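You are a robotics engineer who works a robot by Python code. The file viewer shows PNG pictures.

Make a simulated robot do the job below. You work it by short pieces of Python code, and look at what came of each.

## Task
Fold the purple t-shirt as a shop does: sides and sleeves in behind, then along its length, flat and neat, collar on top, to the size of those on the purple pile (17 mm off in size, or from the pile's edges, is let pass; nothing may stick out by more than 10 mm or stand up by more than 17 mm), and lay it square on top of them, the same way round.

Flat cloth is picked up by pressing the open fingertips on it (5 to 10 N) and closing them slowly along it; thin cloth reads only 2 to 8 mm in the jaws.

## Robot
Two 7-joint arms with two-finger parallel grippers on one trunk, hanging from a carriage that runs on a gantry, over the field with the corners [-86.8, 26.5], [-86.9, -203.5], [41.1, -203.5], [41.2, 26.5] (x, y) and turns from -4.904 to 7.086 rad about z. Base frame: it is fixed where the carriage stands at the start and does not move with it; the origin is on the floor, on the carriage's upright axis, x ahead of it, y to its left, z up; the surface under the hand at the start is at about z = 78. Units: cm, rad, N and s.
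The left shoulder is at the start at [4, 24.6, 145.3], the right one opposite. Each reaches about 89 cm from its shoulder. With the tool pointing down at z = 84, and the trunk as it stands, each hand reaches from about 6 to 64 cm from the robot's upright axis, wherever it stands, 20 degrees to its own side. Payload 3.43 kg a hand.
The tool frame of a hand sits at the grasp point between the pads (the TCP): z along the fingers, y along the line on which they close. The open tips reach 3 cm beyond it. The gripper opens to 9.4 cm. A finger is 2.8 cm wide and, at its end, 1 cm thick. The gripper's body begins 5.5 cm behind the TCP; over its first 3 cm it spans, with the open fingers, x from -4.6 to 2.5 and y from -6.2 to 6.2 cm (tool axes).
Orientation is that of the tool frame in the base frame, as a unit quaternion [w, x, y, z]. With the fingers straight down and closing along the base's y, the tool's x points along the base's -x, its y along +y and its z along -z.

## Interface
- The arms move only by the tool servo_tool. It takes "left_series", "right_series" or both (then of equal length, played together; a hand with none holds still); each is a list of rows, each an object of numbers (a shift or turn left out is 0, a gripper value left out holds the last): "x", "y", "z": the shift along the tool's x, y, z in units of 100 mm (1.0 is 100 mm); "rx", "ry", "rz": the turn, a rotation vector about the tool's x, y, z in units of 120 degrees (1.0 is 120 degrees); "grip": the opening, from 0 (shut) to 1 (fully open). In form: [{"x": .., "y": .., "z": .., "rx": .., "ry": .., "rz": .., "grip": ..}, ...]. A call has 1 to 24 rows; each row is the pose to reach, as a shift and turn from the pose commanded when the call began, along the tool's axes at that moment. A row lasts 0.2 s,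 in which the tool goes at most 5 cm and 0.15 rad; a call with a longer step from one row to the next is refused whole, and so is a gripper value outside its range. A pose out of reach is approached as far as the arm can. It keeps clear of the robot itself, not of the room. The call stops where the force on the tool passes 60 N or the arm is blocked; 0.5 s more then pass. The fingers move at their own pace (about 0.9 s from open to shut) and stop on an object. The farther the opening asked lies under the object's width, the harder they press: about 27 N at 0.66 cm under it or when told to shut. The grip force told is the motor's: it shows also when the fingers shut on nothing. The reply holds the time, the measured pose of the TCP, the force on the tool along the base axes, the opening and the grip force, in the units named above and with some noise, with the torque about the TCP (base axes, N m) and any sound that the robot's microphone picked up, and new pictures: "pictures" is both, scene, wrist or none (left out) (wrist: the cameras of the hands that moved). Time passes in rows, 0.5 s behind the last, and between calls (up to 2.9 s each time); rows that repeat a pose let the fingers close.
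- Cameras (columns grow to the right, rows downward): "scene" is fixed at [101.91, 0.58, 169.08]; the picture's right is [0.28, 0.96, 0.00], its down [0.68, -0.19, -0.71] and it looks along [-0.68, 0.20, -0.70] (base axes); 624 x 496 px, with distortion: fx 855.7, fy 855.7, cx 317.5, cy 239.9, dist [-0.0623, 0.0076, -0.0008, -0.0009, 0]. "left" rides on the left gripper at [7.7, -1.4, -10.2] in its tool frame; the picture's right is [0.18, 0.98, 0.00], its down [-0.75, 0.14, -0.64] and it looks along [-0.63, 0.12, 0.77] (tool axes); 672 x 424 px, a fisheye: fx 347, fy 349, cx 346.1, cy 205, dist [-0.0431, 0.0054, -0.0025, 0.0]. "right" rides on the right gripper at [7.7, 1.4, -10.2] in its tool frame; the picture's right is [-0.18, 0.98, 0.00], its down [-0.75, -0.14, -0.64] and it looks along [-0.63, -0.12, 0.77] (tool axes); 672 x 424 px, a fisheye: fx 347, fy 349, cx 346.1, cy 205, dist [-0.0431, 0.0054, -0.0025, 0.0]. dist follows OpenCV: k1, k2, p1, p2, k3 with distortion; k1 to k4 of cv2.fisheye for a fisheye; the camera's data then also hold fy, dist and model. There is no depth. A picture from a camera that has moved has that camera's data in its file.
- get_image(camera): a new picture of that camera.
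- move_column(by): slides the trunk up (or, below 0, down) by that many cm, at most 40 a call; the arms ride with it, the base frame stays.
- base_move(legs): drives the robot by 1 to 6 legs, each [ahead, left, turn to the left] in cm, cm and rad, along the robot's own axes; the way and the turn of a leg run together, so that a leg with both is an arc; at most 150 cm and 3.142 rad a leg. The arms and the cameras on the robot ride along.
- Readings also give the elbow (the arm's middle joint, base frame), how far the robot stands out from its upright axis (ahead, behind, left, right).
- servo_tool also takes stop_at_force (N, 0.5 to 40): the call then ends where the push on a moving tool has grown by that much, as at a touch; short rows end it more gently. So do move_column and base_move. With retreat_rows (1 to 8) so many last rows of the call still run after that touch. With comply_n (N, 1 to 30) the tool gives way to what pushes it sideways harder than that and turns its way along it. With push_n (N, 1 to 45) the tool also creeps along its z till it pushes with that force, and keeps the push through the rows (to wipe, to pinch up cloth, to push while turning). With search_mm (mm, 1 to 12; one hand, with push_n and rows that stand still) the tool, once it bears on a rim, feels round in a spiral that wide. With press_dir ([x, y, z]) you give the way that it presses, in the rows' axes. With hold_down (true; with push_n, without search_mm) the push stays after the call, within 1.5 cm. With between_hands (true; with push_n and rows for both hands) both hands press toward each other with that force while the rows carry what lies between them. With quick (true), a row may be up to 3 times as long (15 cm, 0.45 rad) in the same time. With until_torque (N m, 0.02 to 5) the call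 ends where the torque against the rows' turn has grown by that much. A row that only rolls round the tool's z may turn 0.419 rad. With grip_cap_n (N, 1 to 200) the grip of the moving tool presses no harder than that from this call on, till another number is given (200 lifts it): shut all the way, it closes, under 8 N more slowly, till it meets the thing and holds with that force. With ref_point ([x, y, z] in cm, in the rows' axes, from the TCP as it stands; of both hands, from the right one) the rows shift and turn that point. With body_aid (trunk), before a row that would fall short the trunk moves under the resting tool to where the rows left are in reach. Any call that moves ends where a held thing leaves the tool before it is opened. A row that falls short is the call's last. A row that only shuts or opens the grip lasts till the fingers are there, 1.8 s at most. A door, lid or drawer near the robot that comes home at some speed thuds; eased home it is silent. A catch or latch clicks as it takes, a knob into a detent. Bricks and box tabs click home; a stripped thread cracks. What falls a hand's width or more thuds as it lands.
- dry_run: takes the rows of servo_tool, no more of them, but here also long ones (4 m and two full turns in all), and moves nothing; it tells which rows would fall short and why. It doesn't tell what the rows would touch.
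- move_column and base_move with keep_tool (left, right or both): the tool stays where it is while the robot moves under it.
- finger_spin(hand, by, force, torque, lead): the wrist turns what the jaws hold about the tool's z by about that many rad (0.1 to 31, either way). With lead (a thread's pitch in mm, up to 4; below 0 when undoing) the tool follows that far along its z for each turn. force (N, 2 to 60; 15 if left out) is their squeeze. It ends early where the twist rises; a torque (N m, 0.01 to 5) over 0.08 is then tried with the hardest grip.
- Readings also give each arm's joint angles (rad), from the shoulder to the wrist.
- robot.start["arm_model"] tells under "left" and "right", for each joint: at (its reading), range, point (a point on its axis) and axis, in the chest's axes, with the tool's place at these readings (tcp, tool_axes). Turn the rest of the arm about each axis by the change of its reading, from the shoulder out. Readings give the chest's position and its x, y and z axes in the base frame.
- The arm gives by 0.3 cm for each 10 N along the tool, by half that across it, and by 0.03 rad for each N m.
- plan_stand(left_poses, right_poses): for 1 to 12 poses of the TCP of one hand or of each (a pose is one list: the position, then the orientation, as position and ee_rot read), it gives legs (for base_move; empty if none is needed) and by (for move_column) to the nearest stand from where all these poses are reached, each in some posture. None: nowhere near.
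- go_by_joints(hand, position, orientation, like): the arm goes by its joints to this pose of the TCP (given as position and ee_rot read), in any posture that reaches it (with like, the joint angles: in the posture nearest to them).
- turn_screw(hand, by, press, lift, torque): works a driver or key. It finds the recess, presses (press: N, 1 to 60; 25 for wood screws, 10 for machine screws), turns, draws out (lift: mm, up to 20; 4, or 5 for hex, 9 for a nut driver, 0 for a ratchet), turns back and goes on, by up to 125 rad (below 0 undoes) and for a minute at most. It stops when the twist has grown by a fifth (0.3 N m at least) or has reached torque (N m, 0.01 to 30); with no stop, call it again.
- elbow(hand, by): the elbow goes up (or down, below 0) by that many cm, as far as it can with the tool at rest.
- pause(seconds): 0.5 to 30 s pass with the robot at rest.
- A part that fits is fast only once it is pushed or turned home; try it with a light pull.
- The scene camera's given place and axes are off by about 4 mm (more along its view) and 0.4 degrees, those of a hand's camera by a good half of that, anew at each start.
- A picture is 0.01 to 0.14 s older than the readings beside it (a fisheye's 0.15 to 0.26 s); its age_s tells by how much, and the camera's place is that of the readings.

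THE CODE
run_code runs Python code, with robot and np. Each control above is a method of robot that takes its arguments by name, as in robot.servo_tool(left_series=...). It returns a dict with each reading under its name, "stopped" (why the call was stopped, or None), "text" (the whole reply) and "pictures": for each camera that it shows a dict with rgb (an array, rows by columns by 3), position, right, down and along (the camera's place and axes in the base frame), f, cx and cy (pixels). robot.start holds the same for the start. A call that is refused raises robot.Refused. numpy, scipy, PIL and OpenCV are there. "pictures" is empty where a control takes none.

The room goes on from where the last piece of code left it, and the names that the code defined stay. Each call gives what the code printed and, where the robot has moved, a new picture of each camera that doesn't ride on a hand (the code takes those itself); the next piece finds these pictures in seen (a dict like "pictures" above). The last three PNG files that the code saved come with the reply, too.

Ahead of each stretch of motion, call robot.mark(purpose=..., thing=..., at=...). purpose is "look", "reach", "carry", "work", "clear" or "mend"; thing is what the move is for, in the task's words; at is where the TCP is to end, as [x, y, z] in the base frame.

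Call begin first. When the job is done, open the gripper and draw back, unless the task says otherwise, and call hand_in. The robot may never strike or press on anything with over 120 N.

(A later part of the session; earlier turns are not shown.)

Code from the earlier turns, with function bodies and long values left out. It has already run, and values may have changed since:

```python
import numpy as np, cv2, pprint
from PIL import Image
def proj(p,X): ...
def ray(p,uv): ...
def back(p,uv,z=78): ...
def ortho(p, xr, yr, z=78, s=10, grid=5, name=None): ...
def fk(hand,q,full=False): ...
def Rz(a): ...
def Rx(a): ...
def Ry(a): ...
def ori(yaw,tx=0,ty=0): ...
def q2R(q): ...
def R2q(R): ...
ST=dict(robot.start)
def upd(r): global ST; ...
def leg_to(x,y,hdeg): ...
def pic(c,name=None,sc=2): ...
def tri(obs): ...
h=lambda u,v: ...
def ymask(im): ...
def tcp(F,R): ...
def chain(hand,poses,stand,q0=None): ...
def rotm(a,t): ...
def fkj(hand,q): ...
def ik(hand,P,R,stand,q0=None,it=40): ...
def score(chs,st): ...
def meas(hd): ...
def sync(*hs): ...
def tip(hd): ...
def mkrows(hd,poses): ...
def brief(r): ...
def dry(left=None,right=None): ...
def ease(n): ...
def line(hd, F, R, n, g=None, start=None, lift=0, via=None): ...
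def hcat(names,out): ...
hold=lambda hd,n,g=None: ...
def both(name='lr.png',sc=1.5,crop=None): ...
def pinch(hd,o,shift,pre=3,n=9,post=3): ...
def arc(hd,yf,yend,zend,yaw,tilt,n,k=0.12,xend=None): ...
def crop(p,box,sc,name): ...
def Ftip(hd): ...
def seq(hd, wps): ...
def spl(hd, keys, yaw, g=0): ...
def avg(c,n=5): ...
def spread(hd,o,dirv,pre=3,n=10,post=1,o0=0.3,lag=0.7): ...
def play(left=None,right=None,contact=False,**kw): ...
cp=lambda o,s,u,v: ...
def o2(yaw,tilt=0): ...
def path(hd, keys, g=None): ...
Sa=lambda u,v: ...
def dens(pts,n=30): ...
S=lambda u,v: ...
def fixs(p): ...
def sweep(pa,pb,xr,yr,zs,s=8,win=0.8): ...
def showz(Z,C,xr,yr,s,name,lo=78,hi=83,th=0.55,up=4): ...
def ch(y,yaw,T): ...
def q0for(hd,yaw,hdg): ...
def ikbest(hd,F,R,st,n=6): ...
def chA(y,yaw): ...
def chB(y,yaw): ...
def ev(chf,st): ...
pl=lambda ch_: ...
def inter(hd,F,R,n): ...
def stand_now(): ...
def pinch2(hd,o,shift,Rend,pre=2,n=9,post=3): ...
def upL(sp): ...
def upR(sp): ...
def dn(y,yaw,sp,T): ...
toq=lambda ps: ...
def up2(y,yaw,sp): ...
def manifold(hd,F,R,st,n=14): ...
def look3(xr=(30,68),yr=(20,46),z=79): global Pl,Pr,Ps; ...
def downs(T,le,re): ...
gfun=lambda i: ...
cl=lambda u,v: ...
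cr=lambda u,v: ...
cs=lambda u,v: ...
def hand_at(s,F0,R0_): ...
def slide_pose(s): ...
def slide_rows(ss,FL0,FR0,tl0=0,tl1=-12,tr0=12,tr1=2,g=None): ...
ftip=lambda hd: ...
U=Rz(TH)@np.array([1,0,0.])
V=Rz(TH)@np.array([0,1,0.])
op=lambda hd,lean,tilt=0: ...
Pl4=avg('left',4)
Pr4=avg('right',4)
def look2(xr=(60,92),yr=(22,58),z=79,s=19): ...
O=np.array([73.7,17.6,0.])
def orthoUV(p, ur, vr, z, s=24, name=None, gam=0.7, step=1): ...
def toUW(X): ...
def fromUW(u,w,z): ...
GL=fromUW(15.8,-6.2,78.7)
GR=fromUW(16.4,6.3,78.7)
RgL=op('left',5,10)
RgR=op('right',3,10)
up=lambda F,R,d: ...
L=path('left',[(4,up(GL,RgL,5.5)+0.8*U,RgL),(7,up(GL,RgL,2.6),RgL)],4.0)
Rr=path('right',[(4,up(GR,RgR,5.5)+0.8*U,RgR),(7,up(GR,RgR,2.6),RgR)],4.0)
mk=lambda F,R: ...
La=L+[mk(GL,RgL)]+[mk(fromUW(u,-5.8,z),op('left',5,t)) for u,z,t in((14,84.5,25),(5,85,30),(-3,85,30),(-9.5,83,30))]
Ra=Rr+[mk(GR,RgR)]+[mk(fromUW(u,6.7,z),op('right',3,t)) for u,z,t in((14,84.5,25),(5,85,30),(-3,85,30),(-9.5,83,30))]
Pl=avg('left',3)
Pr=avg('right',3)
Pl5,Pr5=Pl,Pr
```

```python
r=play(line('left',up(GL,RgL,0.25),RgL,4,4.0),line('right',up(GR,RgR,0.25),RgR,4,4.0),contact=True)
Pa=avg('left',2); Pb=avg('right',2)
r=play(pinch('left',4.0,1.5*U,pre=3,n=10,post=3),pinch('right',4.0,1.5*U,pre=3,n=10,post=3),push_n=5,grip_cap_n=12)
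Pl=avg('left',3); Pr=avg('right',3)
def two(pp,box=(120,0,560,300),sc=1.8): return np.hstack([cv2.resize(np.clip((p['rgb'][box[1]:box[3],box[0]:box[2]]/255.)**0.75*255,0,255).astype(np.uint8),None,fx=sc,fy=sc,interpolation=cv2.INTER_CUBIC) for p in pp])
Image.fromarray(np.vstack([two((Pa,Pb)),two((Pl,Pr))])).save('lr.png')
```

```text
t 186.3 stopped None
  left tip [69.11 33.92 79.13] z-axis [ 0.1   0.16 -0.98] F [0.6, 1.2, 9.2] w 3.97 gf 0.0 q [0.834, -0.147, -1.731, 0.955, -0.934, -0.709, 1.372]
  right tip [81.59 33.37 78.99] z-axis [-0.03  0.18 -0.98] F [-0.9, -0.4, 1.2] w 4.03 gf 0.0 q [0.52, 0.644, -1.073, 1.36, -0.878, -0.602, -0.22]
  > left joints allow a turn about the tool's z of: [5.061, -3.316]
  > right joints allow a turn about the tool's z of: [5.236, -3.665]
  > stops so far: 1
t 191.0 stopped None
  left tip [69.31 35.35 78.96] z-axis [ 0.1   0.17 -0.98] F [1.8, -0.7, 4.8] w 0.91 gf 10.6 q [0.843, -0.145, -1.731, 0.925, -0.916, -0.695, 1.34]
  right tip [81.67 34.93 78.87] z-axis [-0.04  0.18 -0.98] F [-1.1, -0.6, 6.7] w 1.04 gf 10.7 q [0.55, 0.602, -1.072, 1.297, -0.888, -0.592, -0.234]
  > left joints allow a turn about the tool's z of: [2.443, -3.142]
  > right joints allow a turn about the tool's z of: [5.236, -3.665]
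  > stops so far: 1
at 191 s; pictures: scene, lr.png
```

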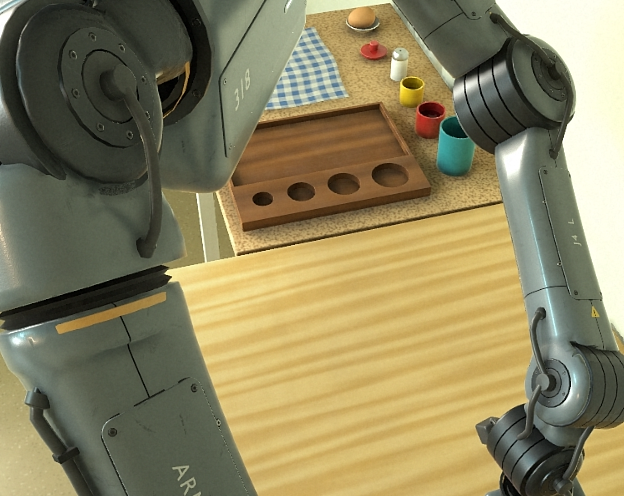

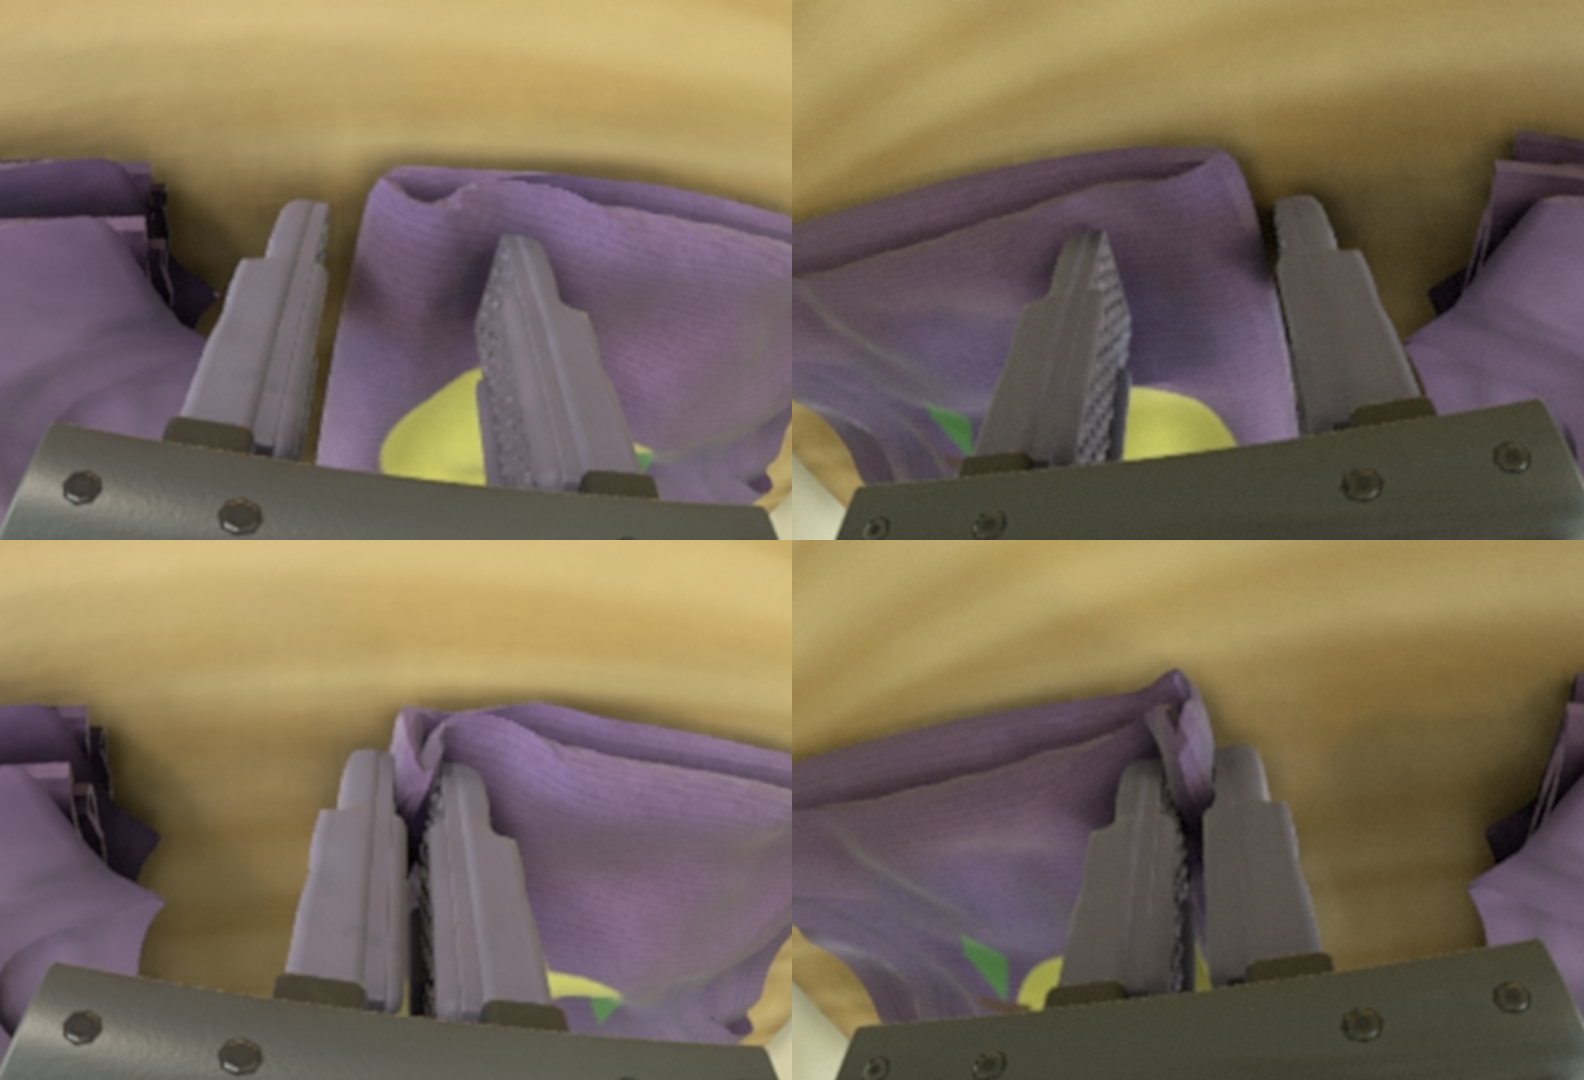

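```python
gl=toUW(tip('left')); gr=toUW(tip('right')); print(gl,gr)
robot.mark(purpose='carry',thing='purple t-shirt',at=list(fromUW(-9,-5.8,85)))
RcL=op('left',5,28); RcR=op('right',3,28)
L=path('left',[(3,fromUW(gl[0]-0.4,gl[1],81.3),op('left',5,15)),(9,fromUW(gl[0]-3.5,gl[1]+0.1,85.2),RcL)])
Rr=path('right',[(3,fromUW(gr[0]-0.45,gr[1],81.3),op('right',3,15)),(9,fromUW(gr[0]-3.7,gr[1]+0.1,85.2),RcR)])
dry(L,Rr)
r=play(L,Rr); print(r['left_elbow'],r['right_elbow'])
Pl=avg('left',3); Pr=avg('right',3)
Image.fromarray(two((Pl,Pr),(100,0,640,330),1.45)).save('lr.png')
```

```text
[17.24 -6.07 78.96] [18.01  6.27 78.87]
every row is in reach
t 193.3 stopped None
  left tip [68.95 31.89 85.18] z-axis [ 0.11  0.46 -0.88] F [0.7, 0.1, -0.3] w 0.75 gf 10.2 q [0.791, -0.22, -1.705, 1.107, -1.192, -1.189, 1.676]
  right tip [81.36 31.08 85.09] z-axis [-0.    0.47 -0.88] F [-0.6, -0.2, -0.7] w 0.78 gf 11.9 q [0.326, 0.935, -1.066, 1.782, -0.442, -0.585, -0.337]
  > left joints allow a turn about the tool's z of: [5.061, -3.491]
  > right joints allow a turn about the tool's z of: [4.712, -2.967]
  > stops so far: 1
[41.9, 35.7, 119.8] [90.6, -8.8, 122.3]
at 193 s; pictures: scene, lr.png
```

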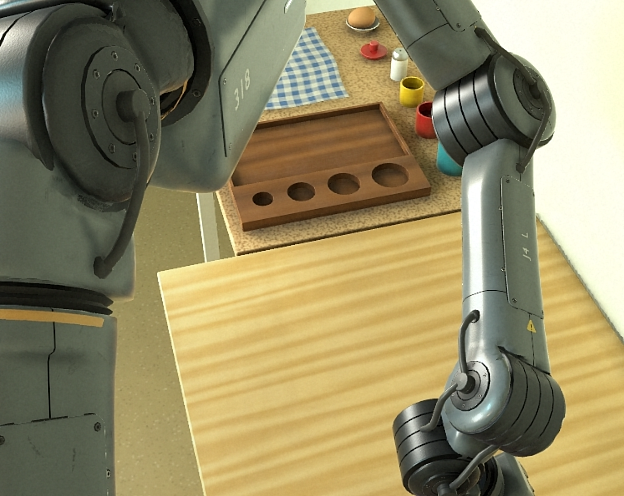

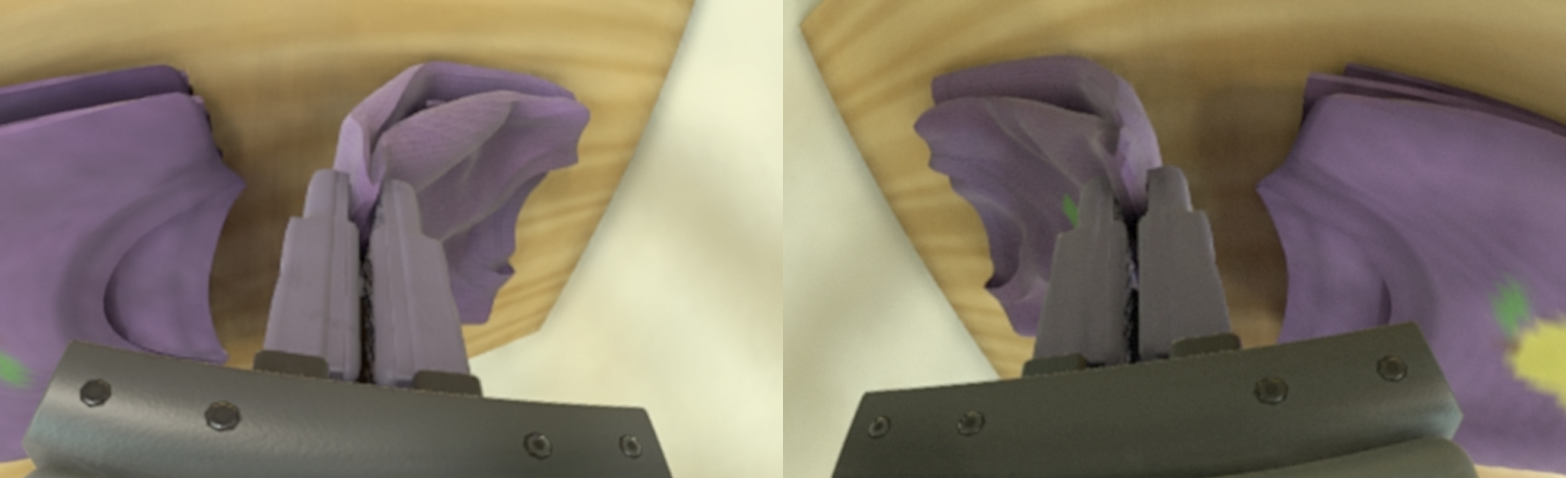

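```python
Pl6,Pr6=Pl,Pr
x0,y0,h0=ST['robot x, y, heading']; d=-9*U-0.3*V
r=upd(robot.base_move(legs=[leg_to(x0+d[0],y0+d[1],np.degrees(h0))])); sync(); brief(r)
print(toUW(tip('left')),toUW(tip('right')))
Pl=avg('left',3); Pr=avg('right',3)
Image.fromarray(two((Pl,Pr),(100,0,640,330),1.45)).save('lr.png')
Image.fromarray(np.hstack([orthoUV(p,(-14,24),vr,81.3,22) for p,vr in((Pl6,(-12,2)),(Pr6,(-2,12)),(Pl,(-12,2)),(Pr,(-2,12)))])).save('a.png')
```

```text
t 194.7 stopped None
  left tip [68.42 23.   85.16] z-axis [ 0.11  0.46 -0.88] F [0.7, 0.4, -0.4] w 0.75 gf 10.4 q [0.792, -0.22, -1.705, 1.107, -1.19, -1.187, 1.676]
  right tip [80.82 22.21 85.06] z-axis [-0.    0.47 -0.88] F [-0.4, -1.3, -0.7] w 0.78 gf 12.1 q [0.328, 0.935, -1.066, 1.782, -0.442, -0.585, -0.337]
  > stops so far: 1
[ 4.87 -5.78 85.16] [ 5.27  6.64 85.06]
at 195 s; pictures: scene, lr.png, a.png
```

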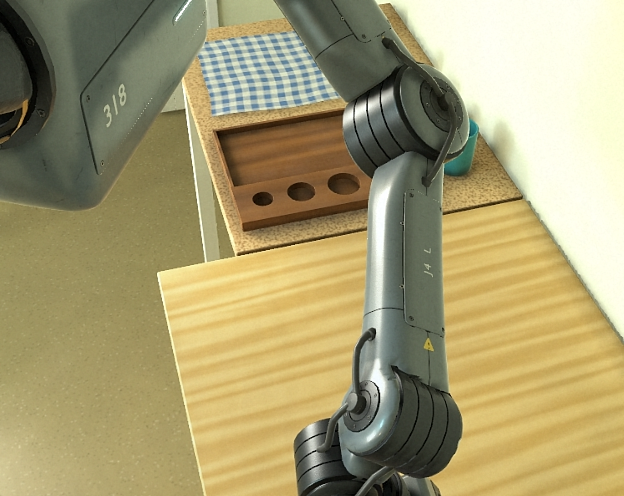

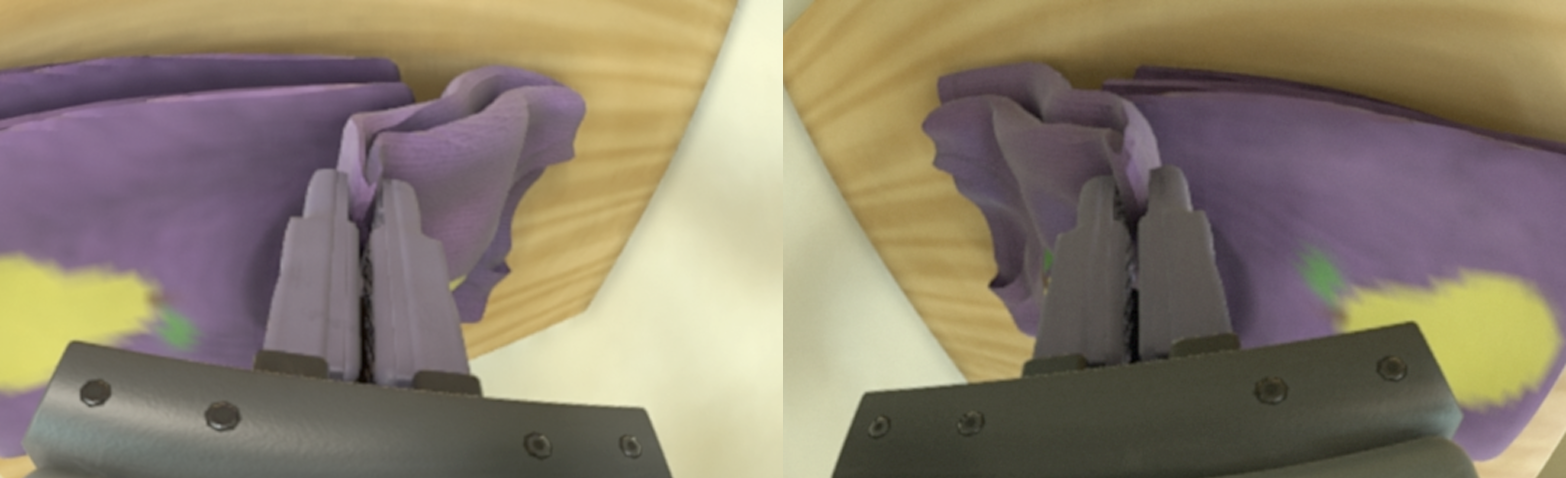

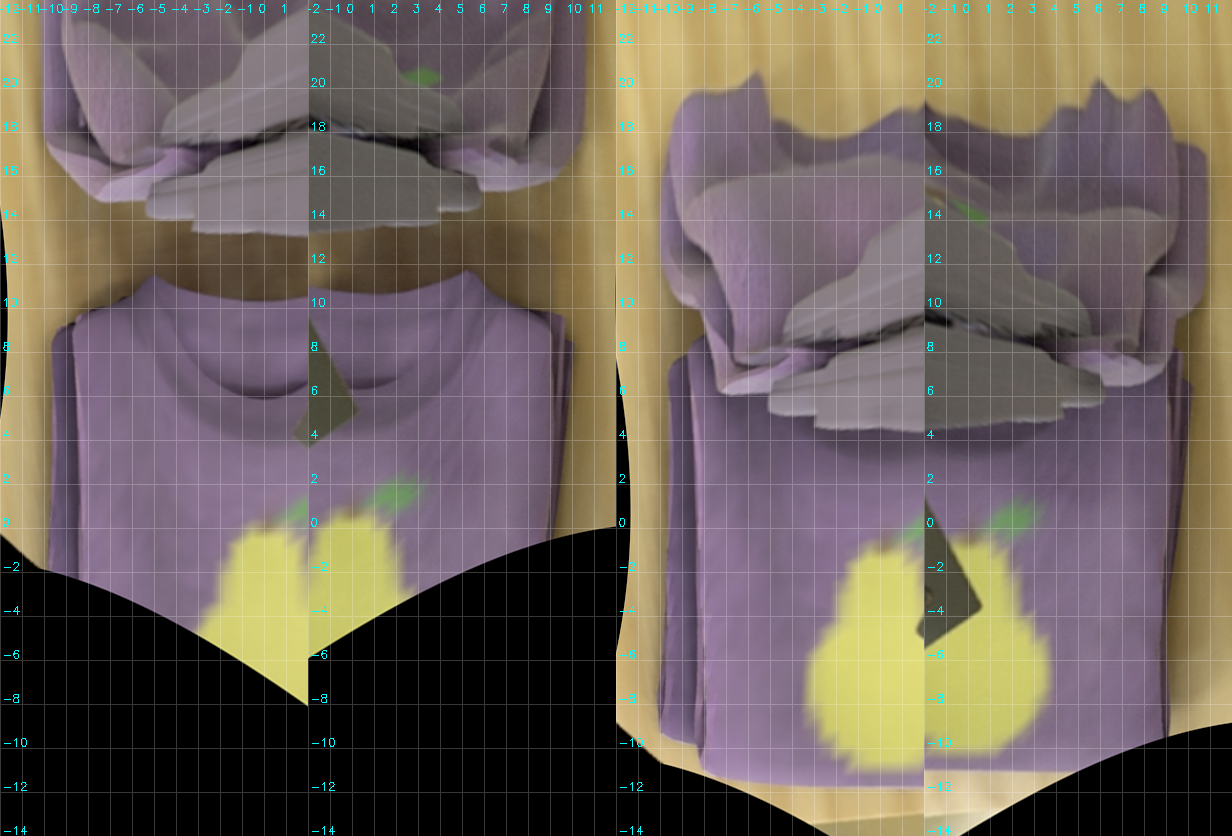

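```python
Pl7,Pr7=Pl,Pr
print(Pl6['position'],Pl7['position'],Pr6['position'],Pr7['position'])
for z,nm in((78,'a.png'),(81.6,'b.png')):
    Image.fromarray(np.hstack([orthoUV(p,(-14,26),vr,z,17,step=2) for p,vr in((Pl6,(-18,4)),(Pl7,(-18,4)),(Pr6,(-4,22)),(Pr7,(-4,22)))])).save(nm)
Image.fromarray(np.vstack([np.hstack([Pl6['rgb'],Pr6['rgb']]),np.hstack([Pl7['rgb'],Pr7['rgb']])])).save('c.png')
```

```text
[59.68 25.2  95.54] [59.14 16.35 95.52] [88.89 22.92 95.71] [88.36 14.05 95.69]
at 195 s; pictures: a.png, b.png, c.png
```

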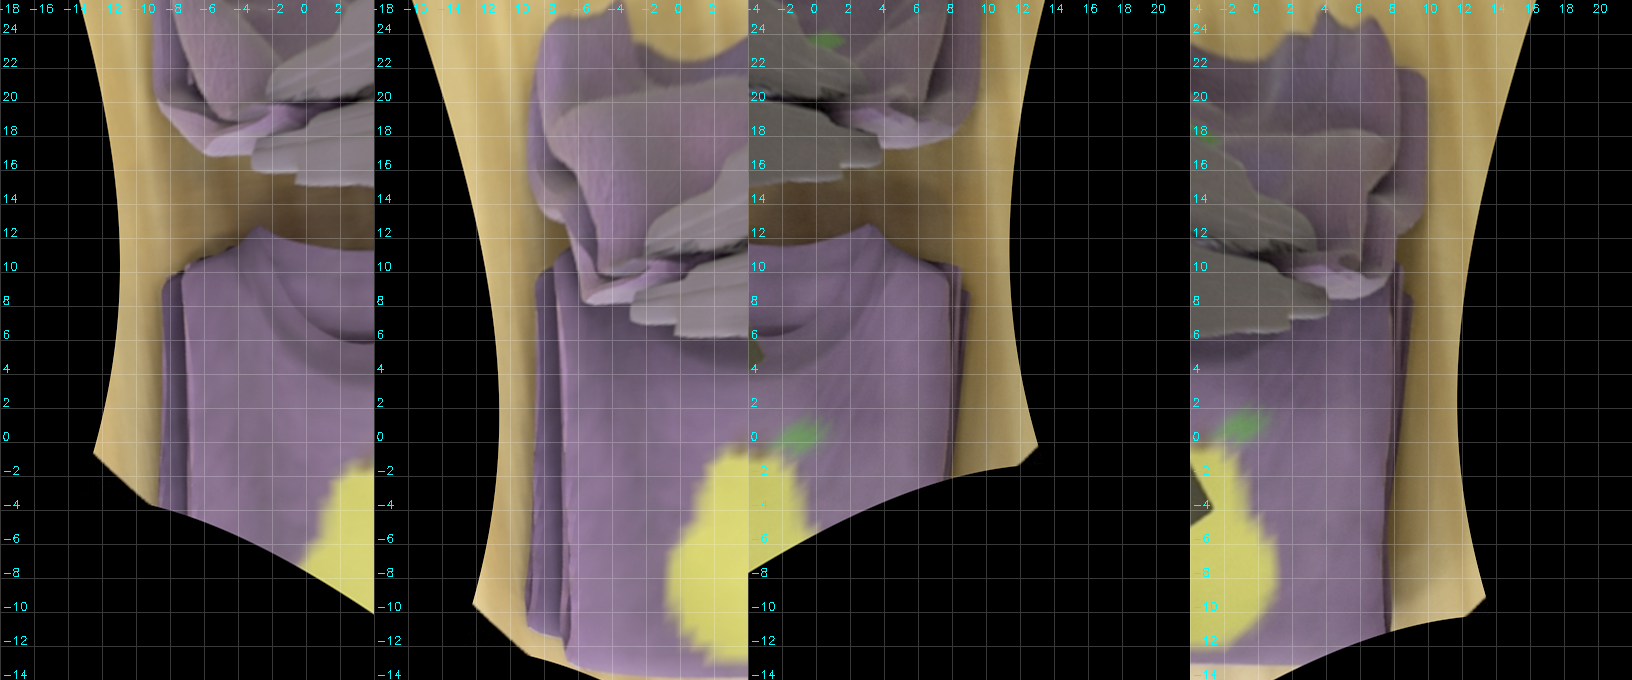

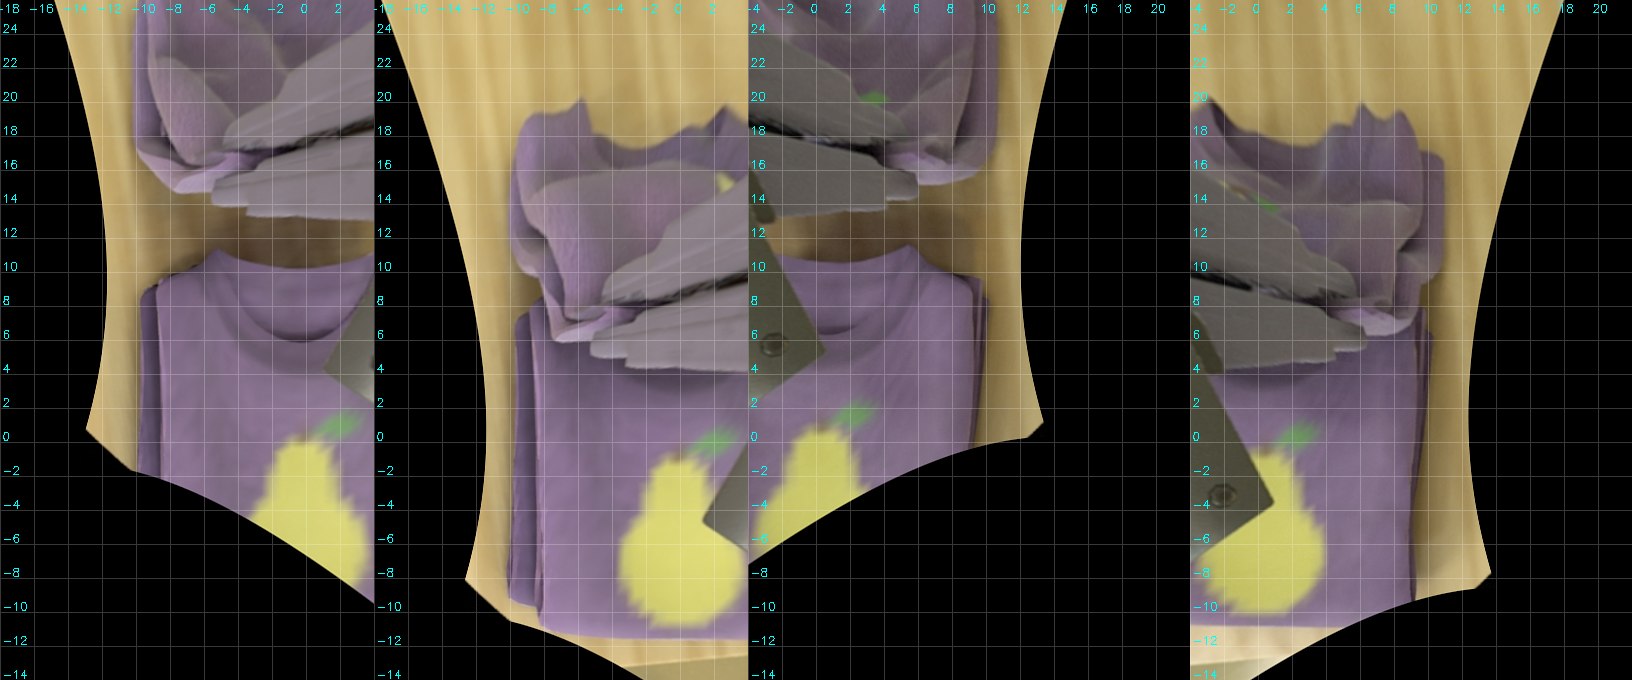

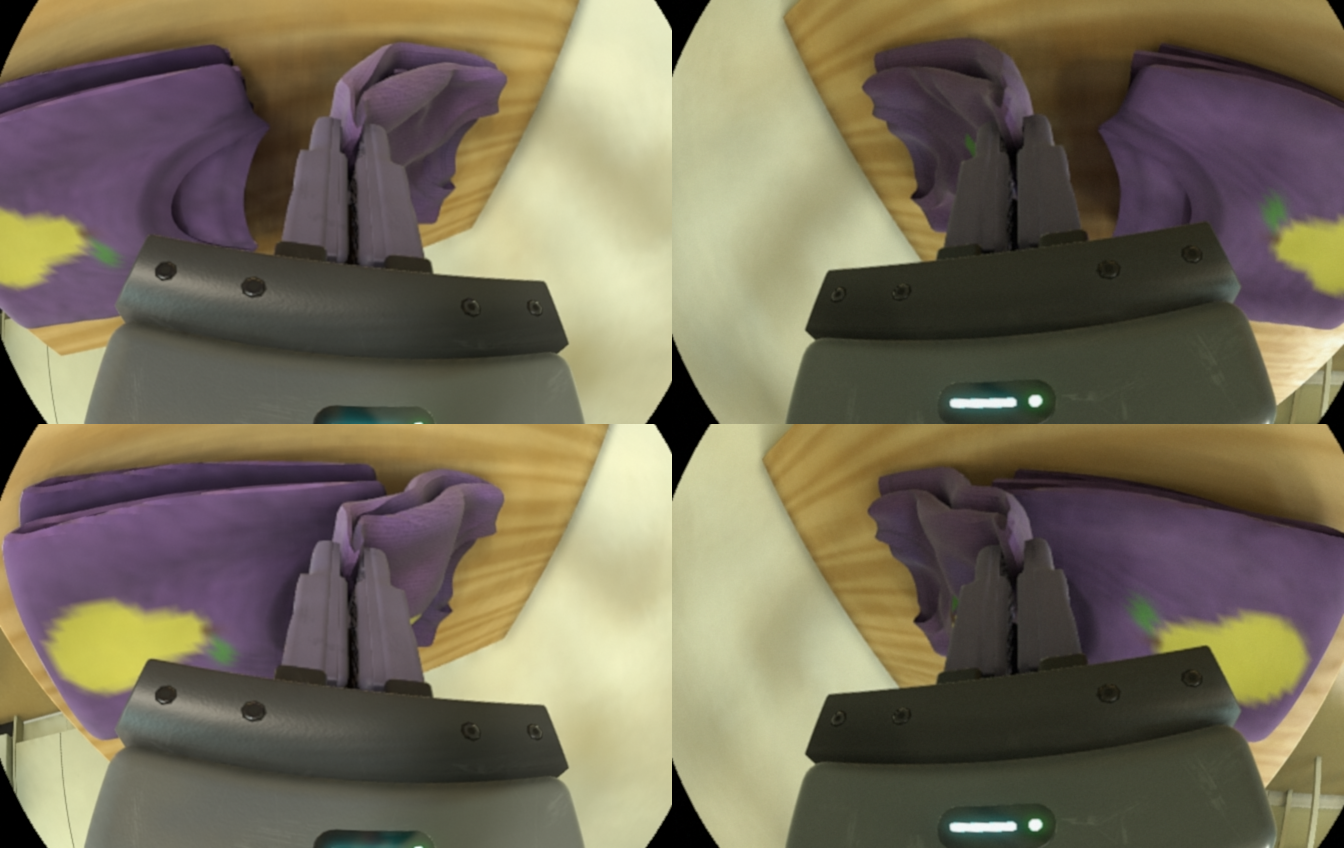

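```python
def edge_pts(p,pts,z=78): return np.array([back(p,uv,z) for uv in pts]).reshape(-1,3).round(2)
print('corner R6',edge_pts(Pr6,[(114,17)]),'R7',edge_pts(Pr7,[(91,35)]))
print('corner L6',edge_pts(Pl6,[(472,228)]),'L7',edge_pts(Pl7,[(507,214)]))
def shift(pa,pb,ur,vr,z,s=20):
    f=lambda p:np.float32(cv2.remap(p['rgb'],*[a for a in np.moveaxis(proj(p,O+np.meshgrid(np.arange(vr[0],vr[1],1/s),np.arange(ur[0],ur[1],1/s))[1][...,None]*U-np.meshgrid(np.arange(vr[0],vr[1],1/s),np.arange(ur[0],ur[1],1/s))[0][...,None]*V+np.array([0,0,z])).astype(np.float32),-1,0).copy()],cv2.INTER_CUBIC))
    return f(pa),f(pb)
# leaf centroids
def leaf(p,box):
    im=p['rgb'][box[1]:box[3],box[0]:box[2]].astype(float); m=(im[...,1]>im[...,0]*1.15)&(im[...,1]>im[...,2]*1.1); v,u=np.nonzero(m); return (u.mean()+box[0],v.mean()+box[1])
for nm,a,ba,b,bb in(('t6',Pl6,(80,230,130,275),Pr6,(580,185,625,240)),('t7',Pl7,(195,205,245,250),Pr7,(445,160,495,210))):
    X,res=tri([(a,leaf(a,ba)),(b,leaf(b,bb))]); print(nm,toUW(X).round(2),res)
ims=[]
for p in(Pl6,Pl7): ims.append(orthoUV(p,(4,14),(-12,-4),79.4,40))
for p in(Pr6,Pr7): ims.append(orthoUV(p,(4,14),(4,12),79.4,40))
ims2=[]
for p in(Pl4,Pl5): ims2.append(orthoUV(p,(4,14),(-12,-4),79.4,40))
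for p in(Pr4,Pr5): ims2.append(orthoUV(p,(4,14),(4,12),79.4,40))
Image.fromarray(np.vstack([np.hstack(ims2),np.hstack(ims)])).save('a.png')
crop(Pl7,(0,20,420,330),3,'b.png'); crop(Pr7,(250,20,672,330),3,'c.png')
```

```text
corner R6 [[94.67 60.06 78.  ]] R7 [[94.88 59.95 78.  ]]
corner L6 [[95.3  61.45 78.  ]] L7 [[95.09 61.75 78.  ]]
t6 [ 1.23  1.99 81.42] [0.3 0.3]
t7 [ 0.17  2.17 81.43] [0.18 0.18]
at 195 s; pictures: a.png, b.png, c.png
```

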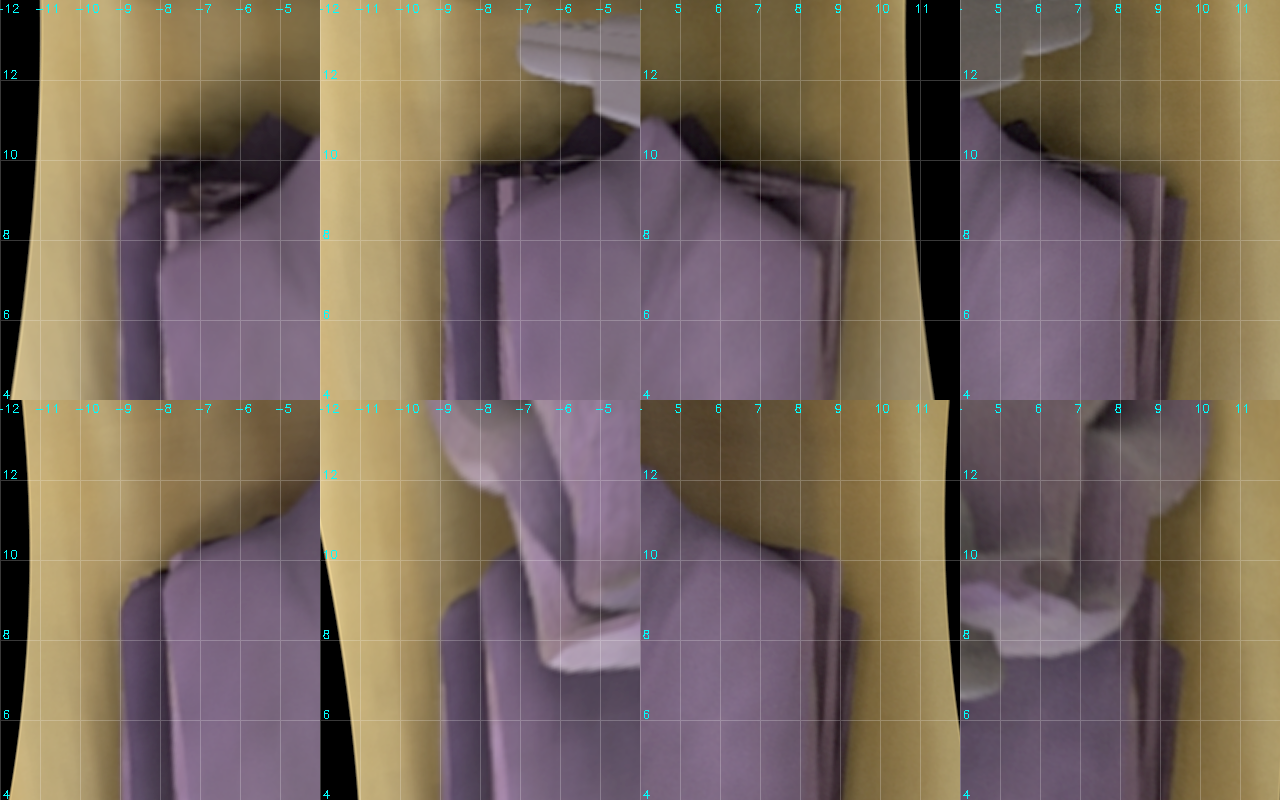

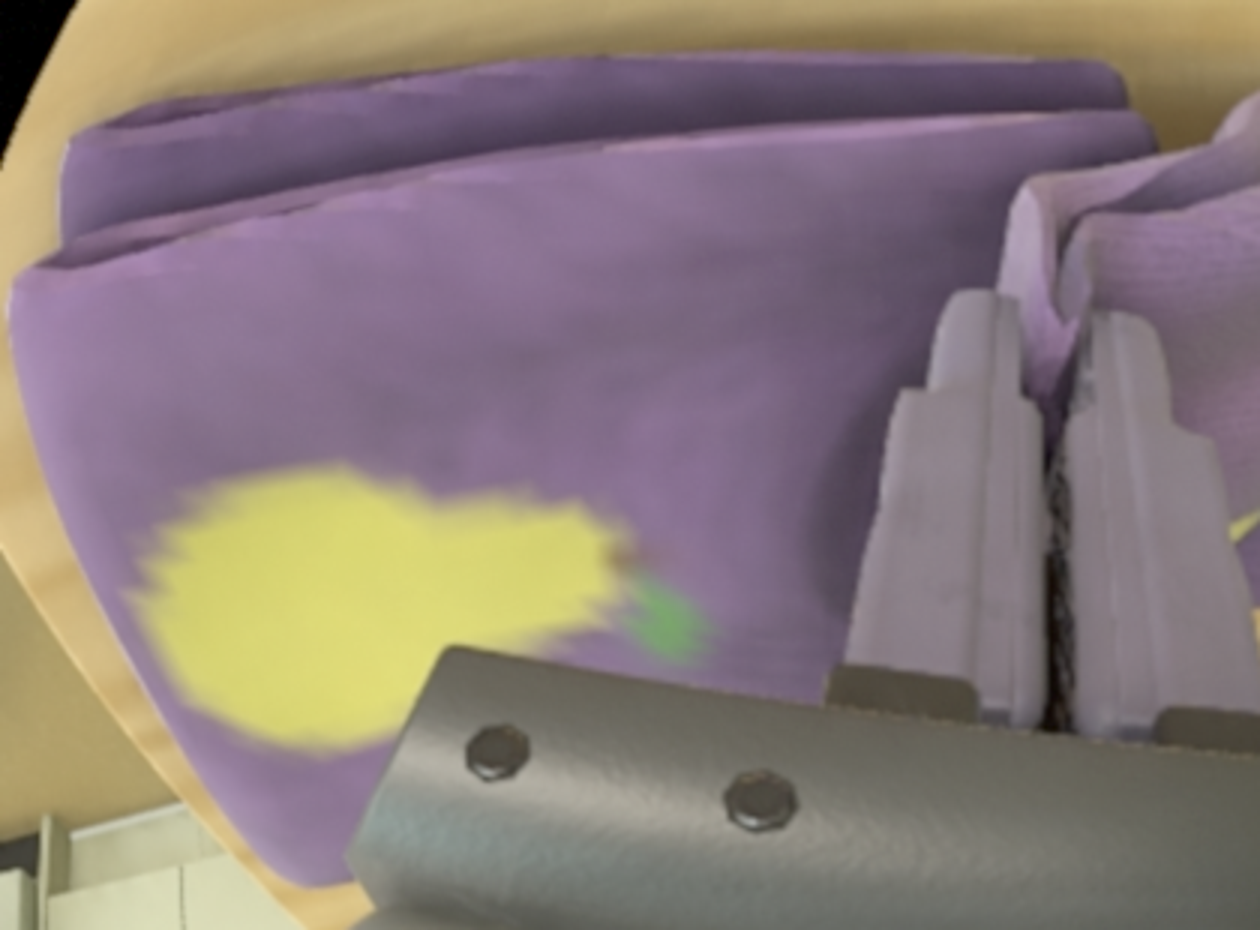

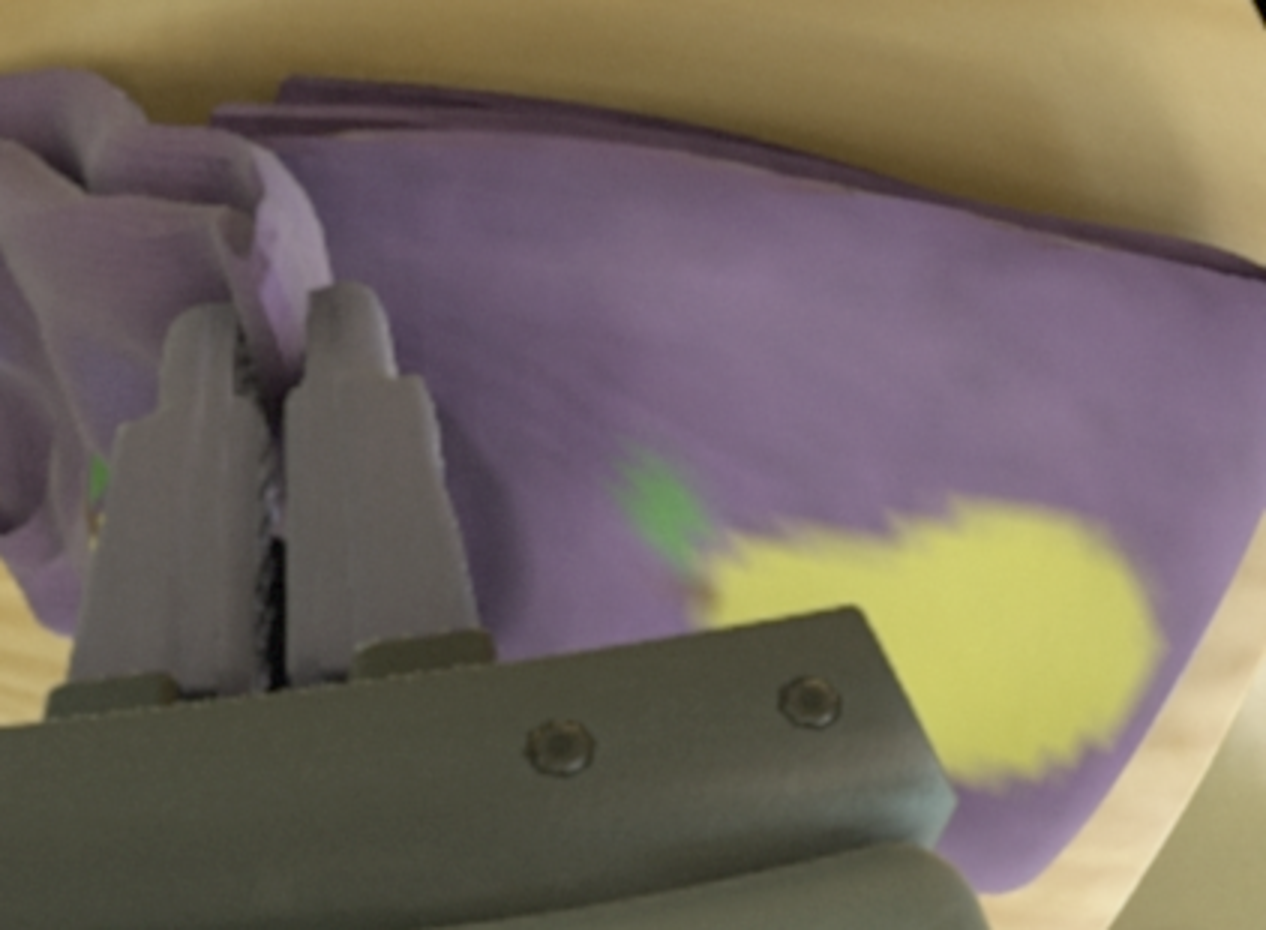

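```python
robot.mark(purpose='carry',thing='purple t-shirt',at=list(fromUW(-9,-5.8,85.5)))
x0,y0,h0=ST['robot x, y, heading']; d=-9*U
r=upd(robot.base_move(legs=[leg_to(x0+d[0]+0.8,y0+d[1],np.degrees(h0))],keep_tool='both')); sync(); brief(r); print(r['left_elbow'],r['right_elbow'])
gl=toUW(tip('left')); gr=toUW(tip('right')); print(gl,gr)
def both_path(keys,g=None):
    # keys: (row,u,z,tilt[,dw]); u is the left hand's, the right follows with its own offset
    L=path('left',[(k[0],fromUW(k[1],WL+(k[4] if len(k)>4 else 0),k[2]),op('left',5,k[3])) for k in keys],g)
    Rr=path('right',[(k[0],fromUW(k[1]+DU,WR+(k[4] if len(k)>4 else 0),k[2]),op('right',3,k[3])) for k in keys],g)
    return L,Rr
WL,WR,DU=gl[1],gr[1],gr[0]-gl[0]
L,Rr=both_path([(4,6.2,88.5,22),(9,6.5,93.0,15),(12,5.0,94.5,15)])
L2,R2=both_path([(4,6.2,88.5,22),(9,6.5,93.0,15),(12,5.0,94.5,15),(17,0,90,25),(21,-5,85.5,32),(24,-8.5,83.3,35)])
dry(L2,R2)
```

```text
t 197.3 stopped None
  left tip [68.61 23.07 85.17] z-axis [ 0.11  0.46 -0.88] F [0.6, -0.7, 0.9] w 0.75 gf 10.5 q [0.909, -0.106, -1.724, 1.103, -1.054, -1.033, 1.511]
  right tip [81.01 22.3  85.07] z-axis [-0.    0.47 -0.88] F [-1.0, -0.5, -1.0] w 0.78 gf 12.6 q [0.48, 0.717, -1.042, 1.552, -0.579, -0.597, -0.335]
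  > stops so far: 1
[39.9, 22.7, 122.0] [88.1, -19.2, 119.4]
[ 4.96 -5.59 85.17] [ 5.38  6.83 85.07]
every row is in reach
at 197 s; pictures: scene
```

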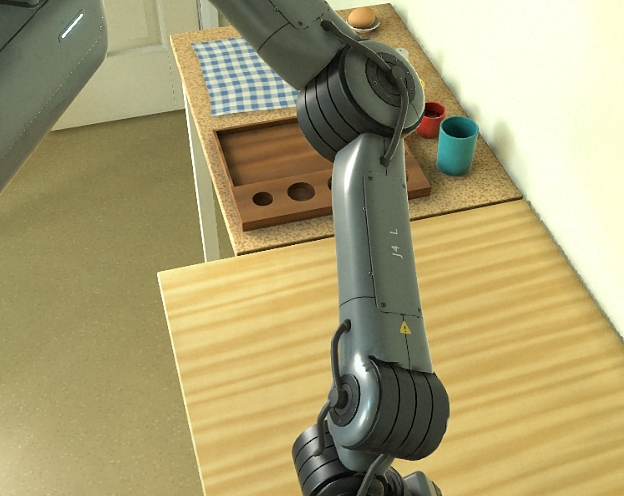

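```python
L,Rr=both_path([(4,6.2,87.6,23),(9,6.8,91.3,17),(12,6.3,93.0,15)])
r=play(L,Rr)
Pl=avg('left',3); Pr=avg('right',3); Pl8,Pr8=Pl,Pr
Image.fromarray(two((Pl,Pr),(60,0,620,330),1.4)).save('lr.png')
Image.fromarray(np.hstack([orthoUV(p,(-16,22),(-13,13),81.4,22) for p in(Pl,Pr)])).save('a.png')
```

```text
t 200.7 stopped None
  left tip [68.74 24.4  92.95] z-axis [ 0.11  0.25 -0.96] F [1.7, 0.3, -1.4] w 0.75 gf 9.8 q [0.99, -0.01, -1.459, 1.251, -1.375, -0.85, 1.574]
  right tip [81.15 23.72 93.  ] z-axis [-0.03  0.26 -0.96] F [0.0, -0.6, -1.5] w 0.78 gf 11.8 q [0.703, 0.606, -0.93, 1.52, -1.239, -0.667, 0.051]
  > left joints allow a turn about the tool's z of: [5.236, -4.014]
  > right joints allow a turn about the tool's z of: [3.142, -3.316]
  > stops so far: 1
at 201 s; pictures: scene, lr.png, a.png
```

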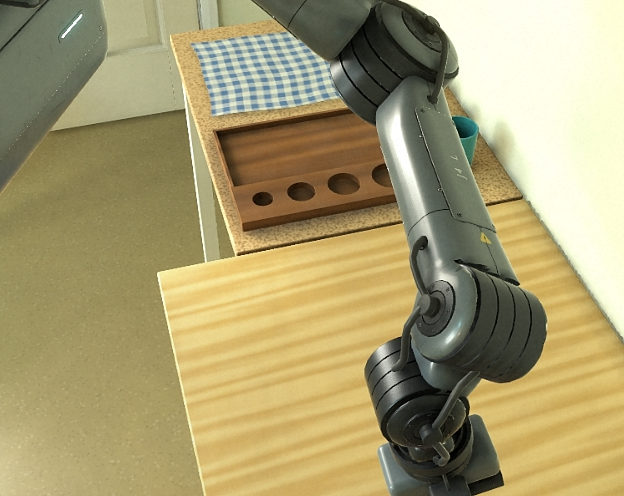

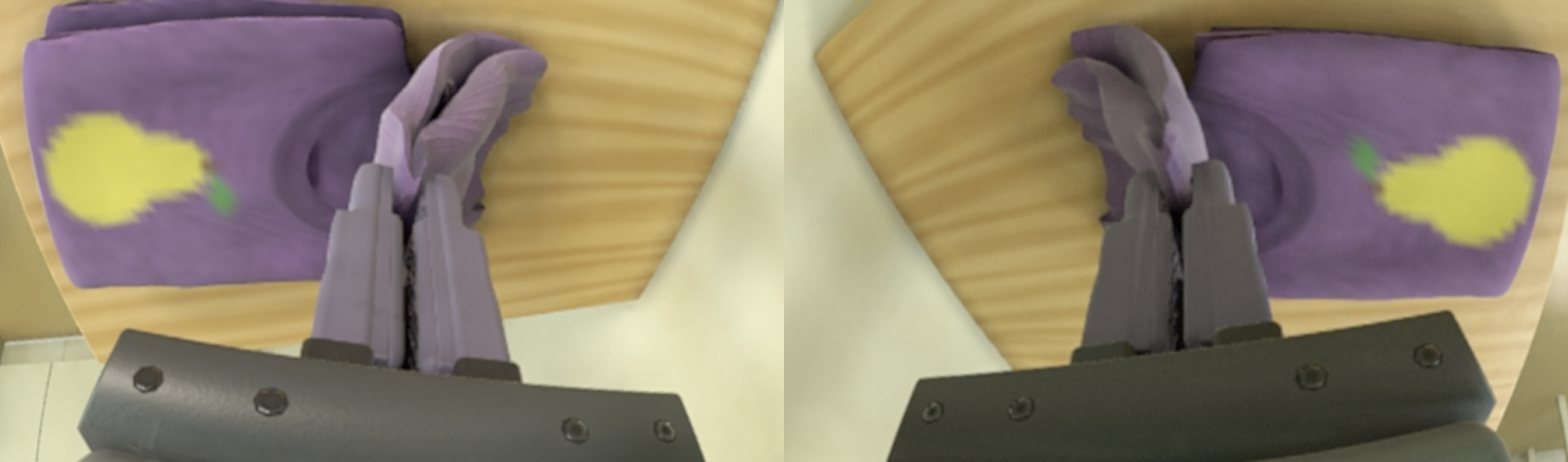

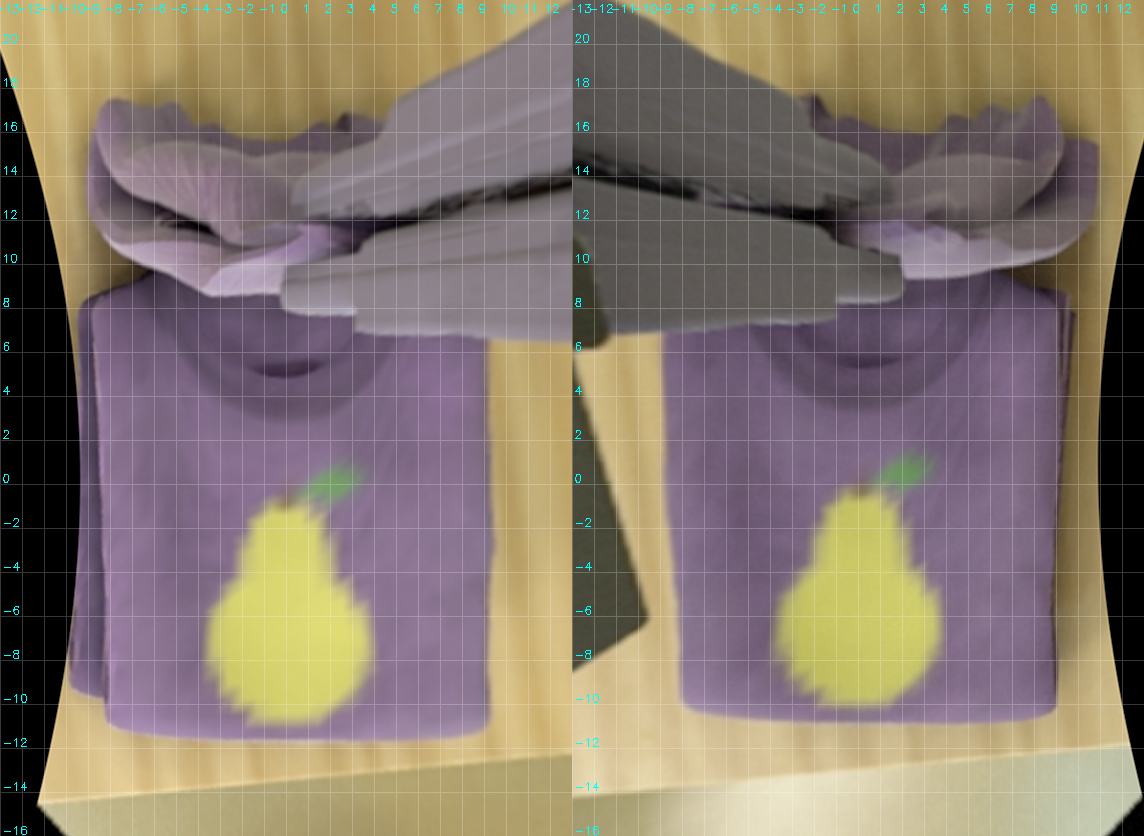

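```python
L,Rr=both_path([(6,1.5,92.0,20),(12,-3.0,87.8,28),(16,-5.3,85.6,32)])
r=play(L,Rr)
Pl=avg('left',3); Pr=avg('right',3); Pl9,Pr9=Pl,Pr
Image.fromarray(two((Pl,Pr),(60,0,620,330),1.4)).save('lr.png')
Image.fromarray(np.hstack([orthoUV(p,(-16,18),(-13,13),82.0,26) for p in(Pl,Pr)])).save('a.png')
print(toUW(Pl['position']),toUW(Pr['position']),toUW(tip('left')),toUW(tip('right')))
```

```text
t 205.0 stopped None
  left tip [67.58 12.84 85.63] z-axis [ 0.13  0.52 -0.84] F [0.9, 2.0, -0.1] w 0.75 gf 10.4 q [0.768, -0.244, -1.745, 1.126, -1.267, -1.278, 1.798]
  right tip [80.05 11.99 85.61] z-axis [ 0.01  0.53 -0.85] F [-0.3, 0.2, -0.9] w 0.78 gf 11.7 q [0.208, 0.972, -1.021, 1.847, -0.286, -0.576, -0.442]
  > left joints allow a turn about the tool's z of: [5.061, -3.491]
  > right joints allow a turn about the tool's z of: [4.712, -2.793]
  > stops so far: 1
[-13.52 -14.37  95.33] [-13.14  15.1   95.7 ] [-5.33 -5.64 85.63] [-4.97  6.86 85.61]
at 205 s; pictures: scene, lr.png, a.png
```

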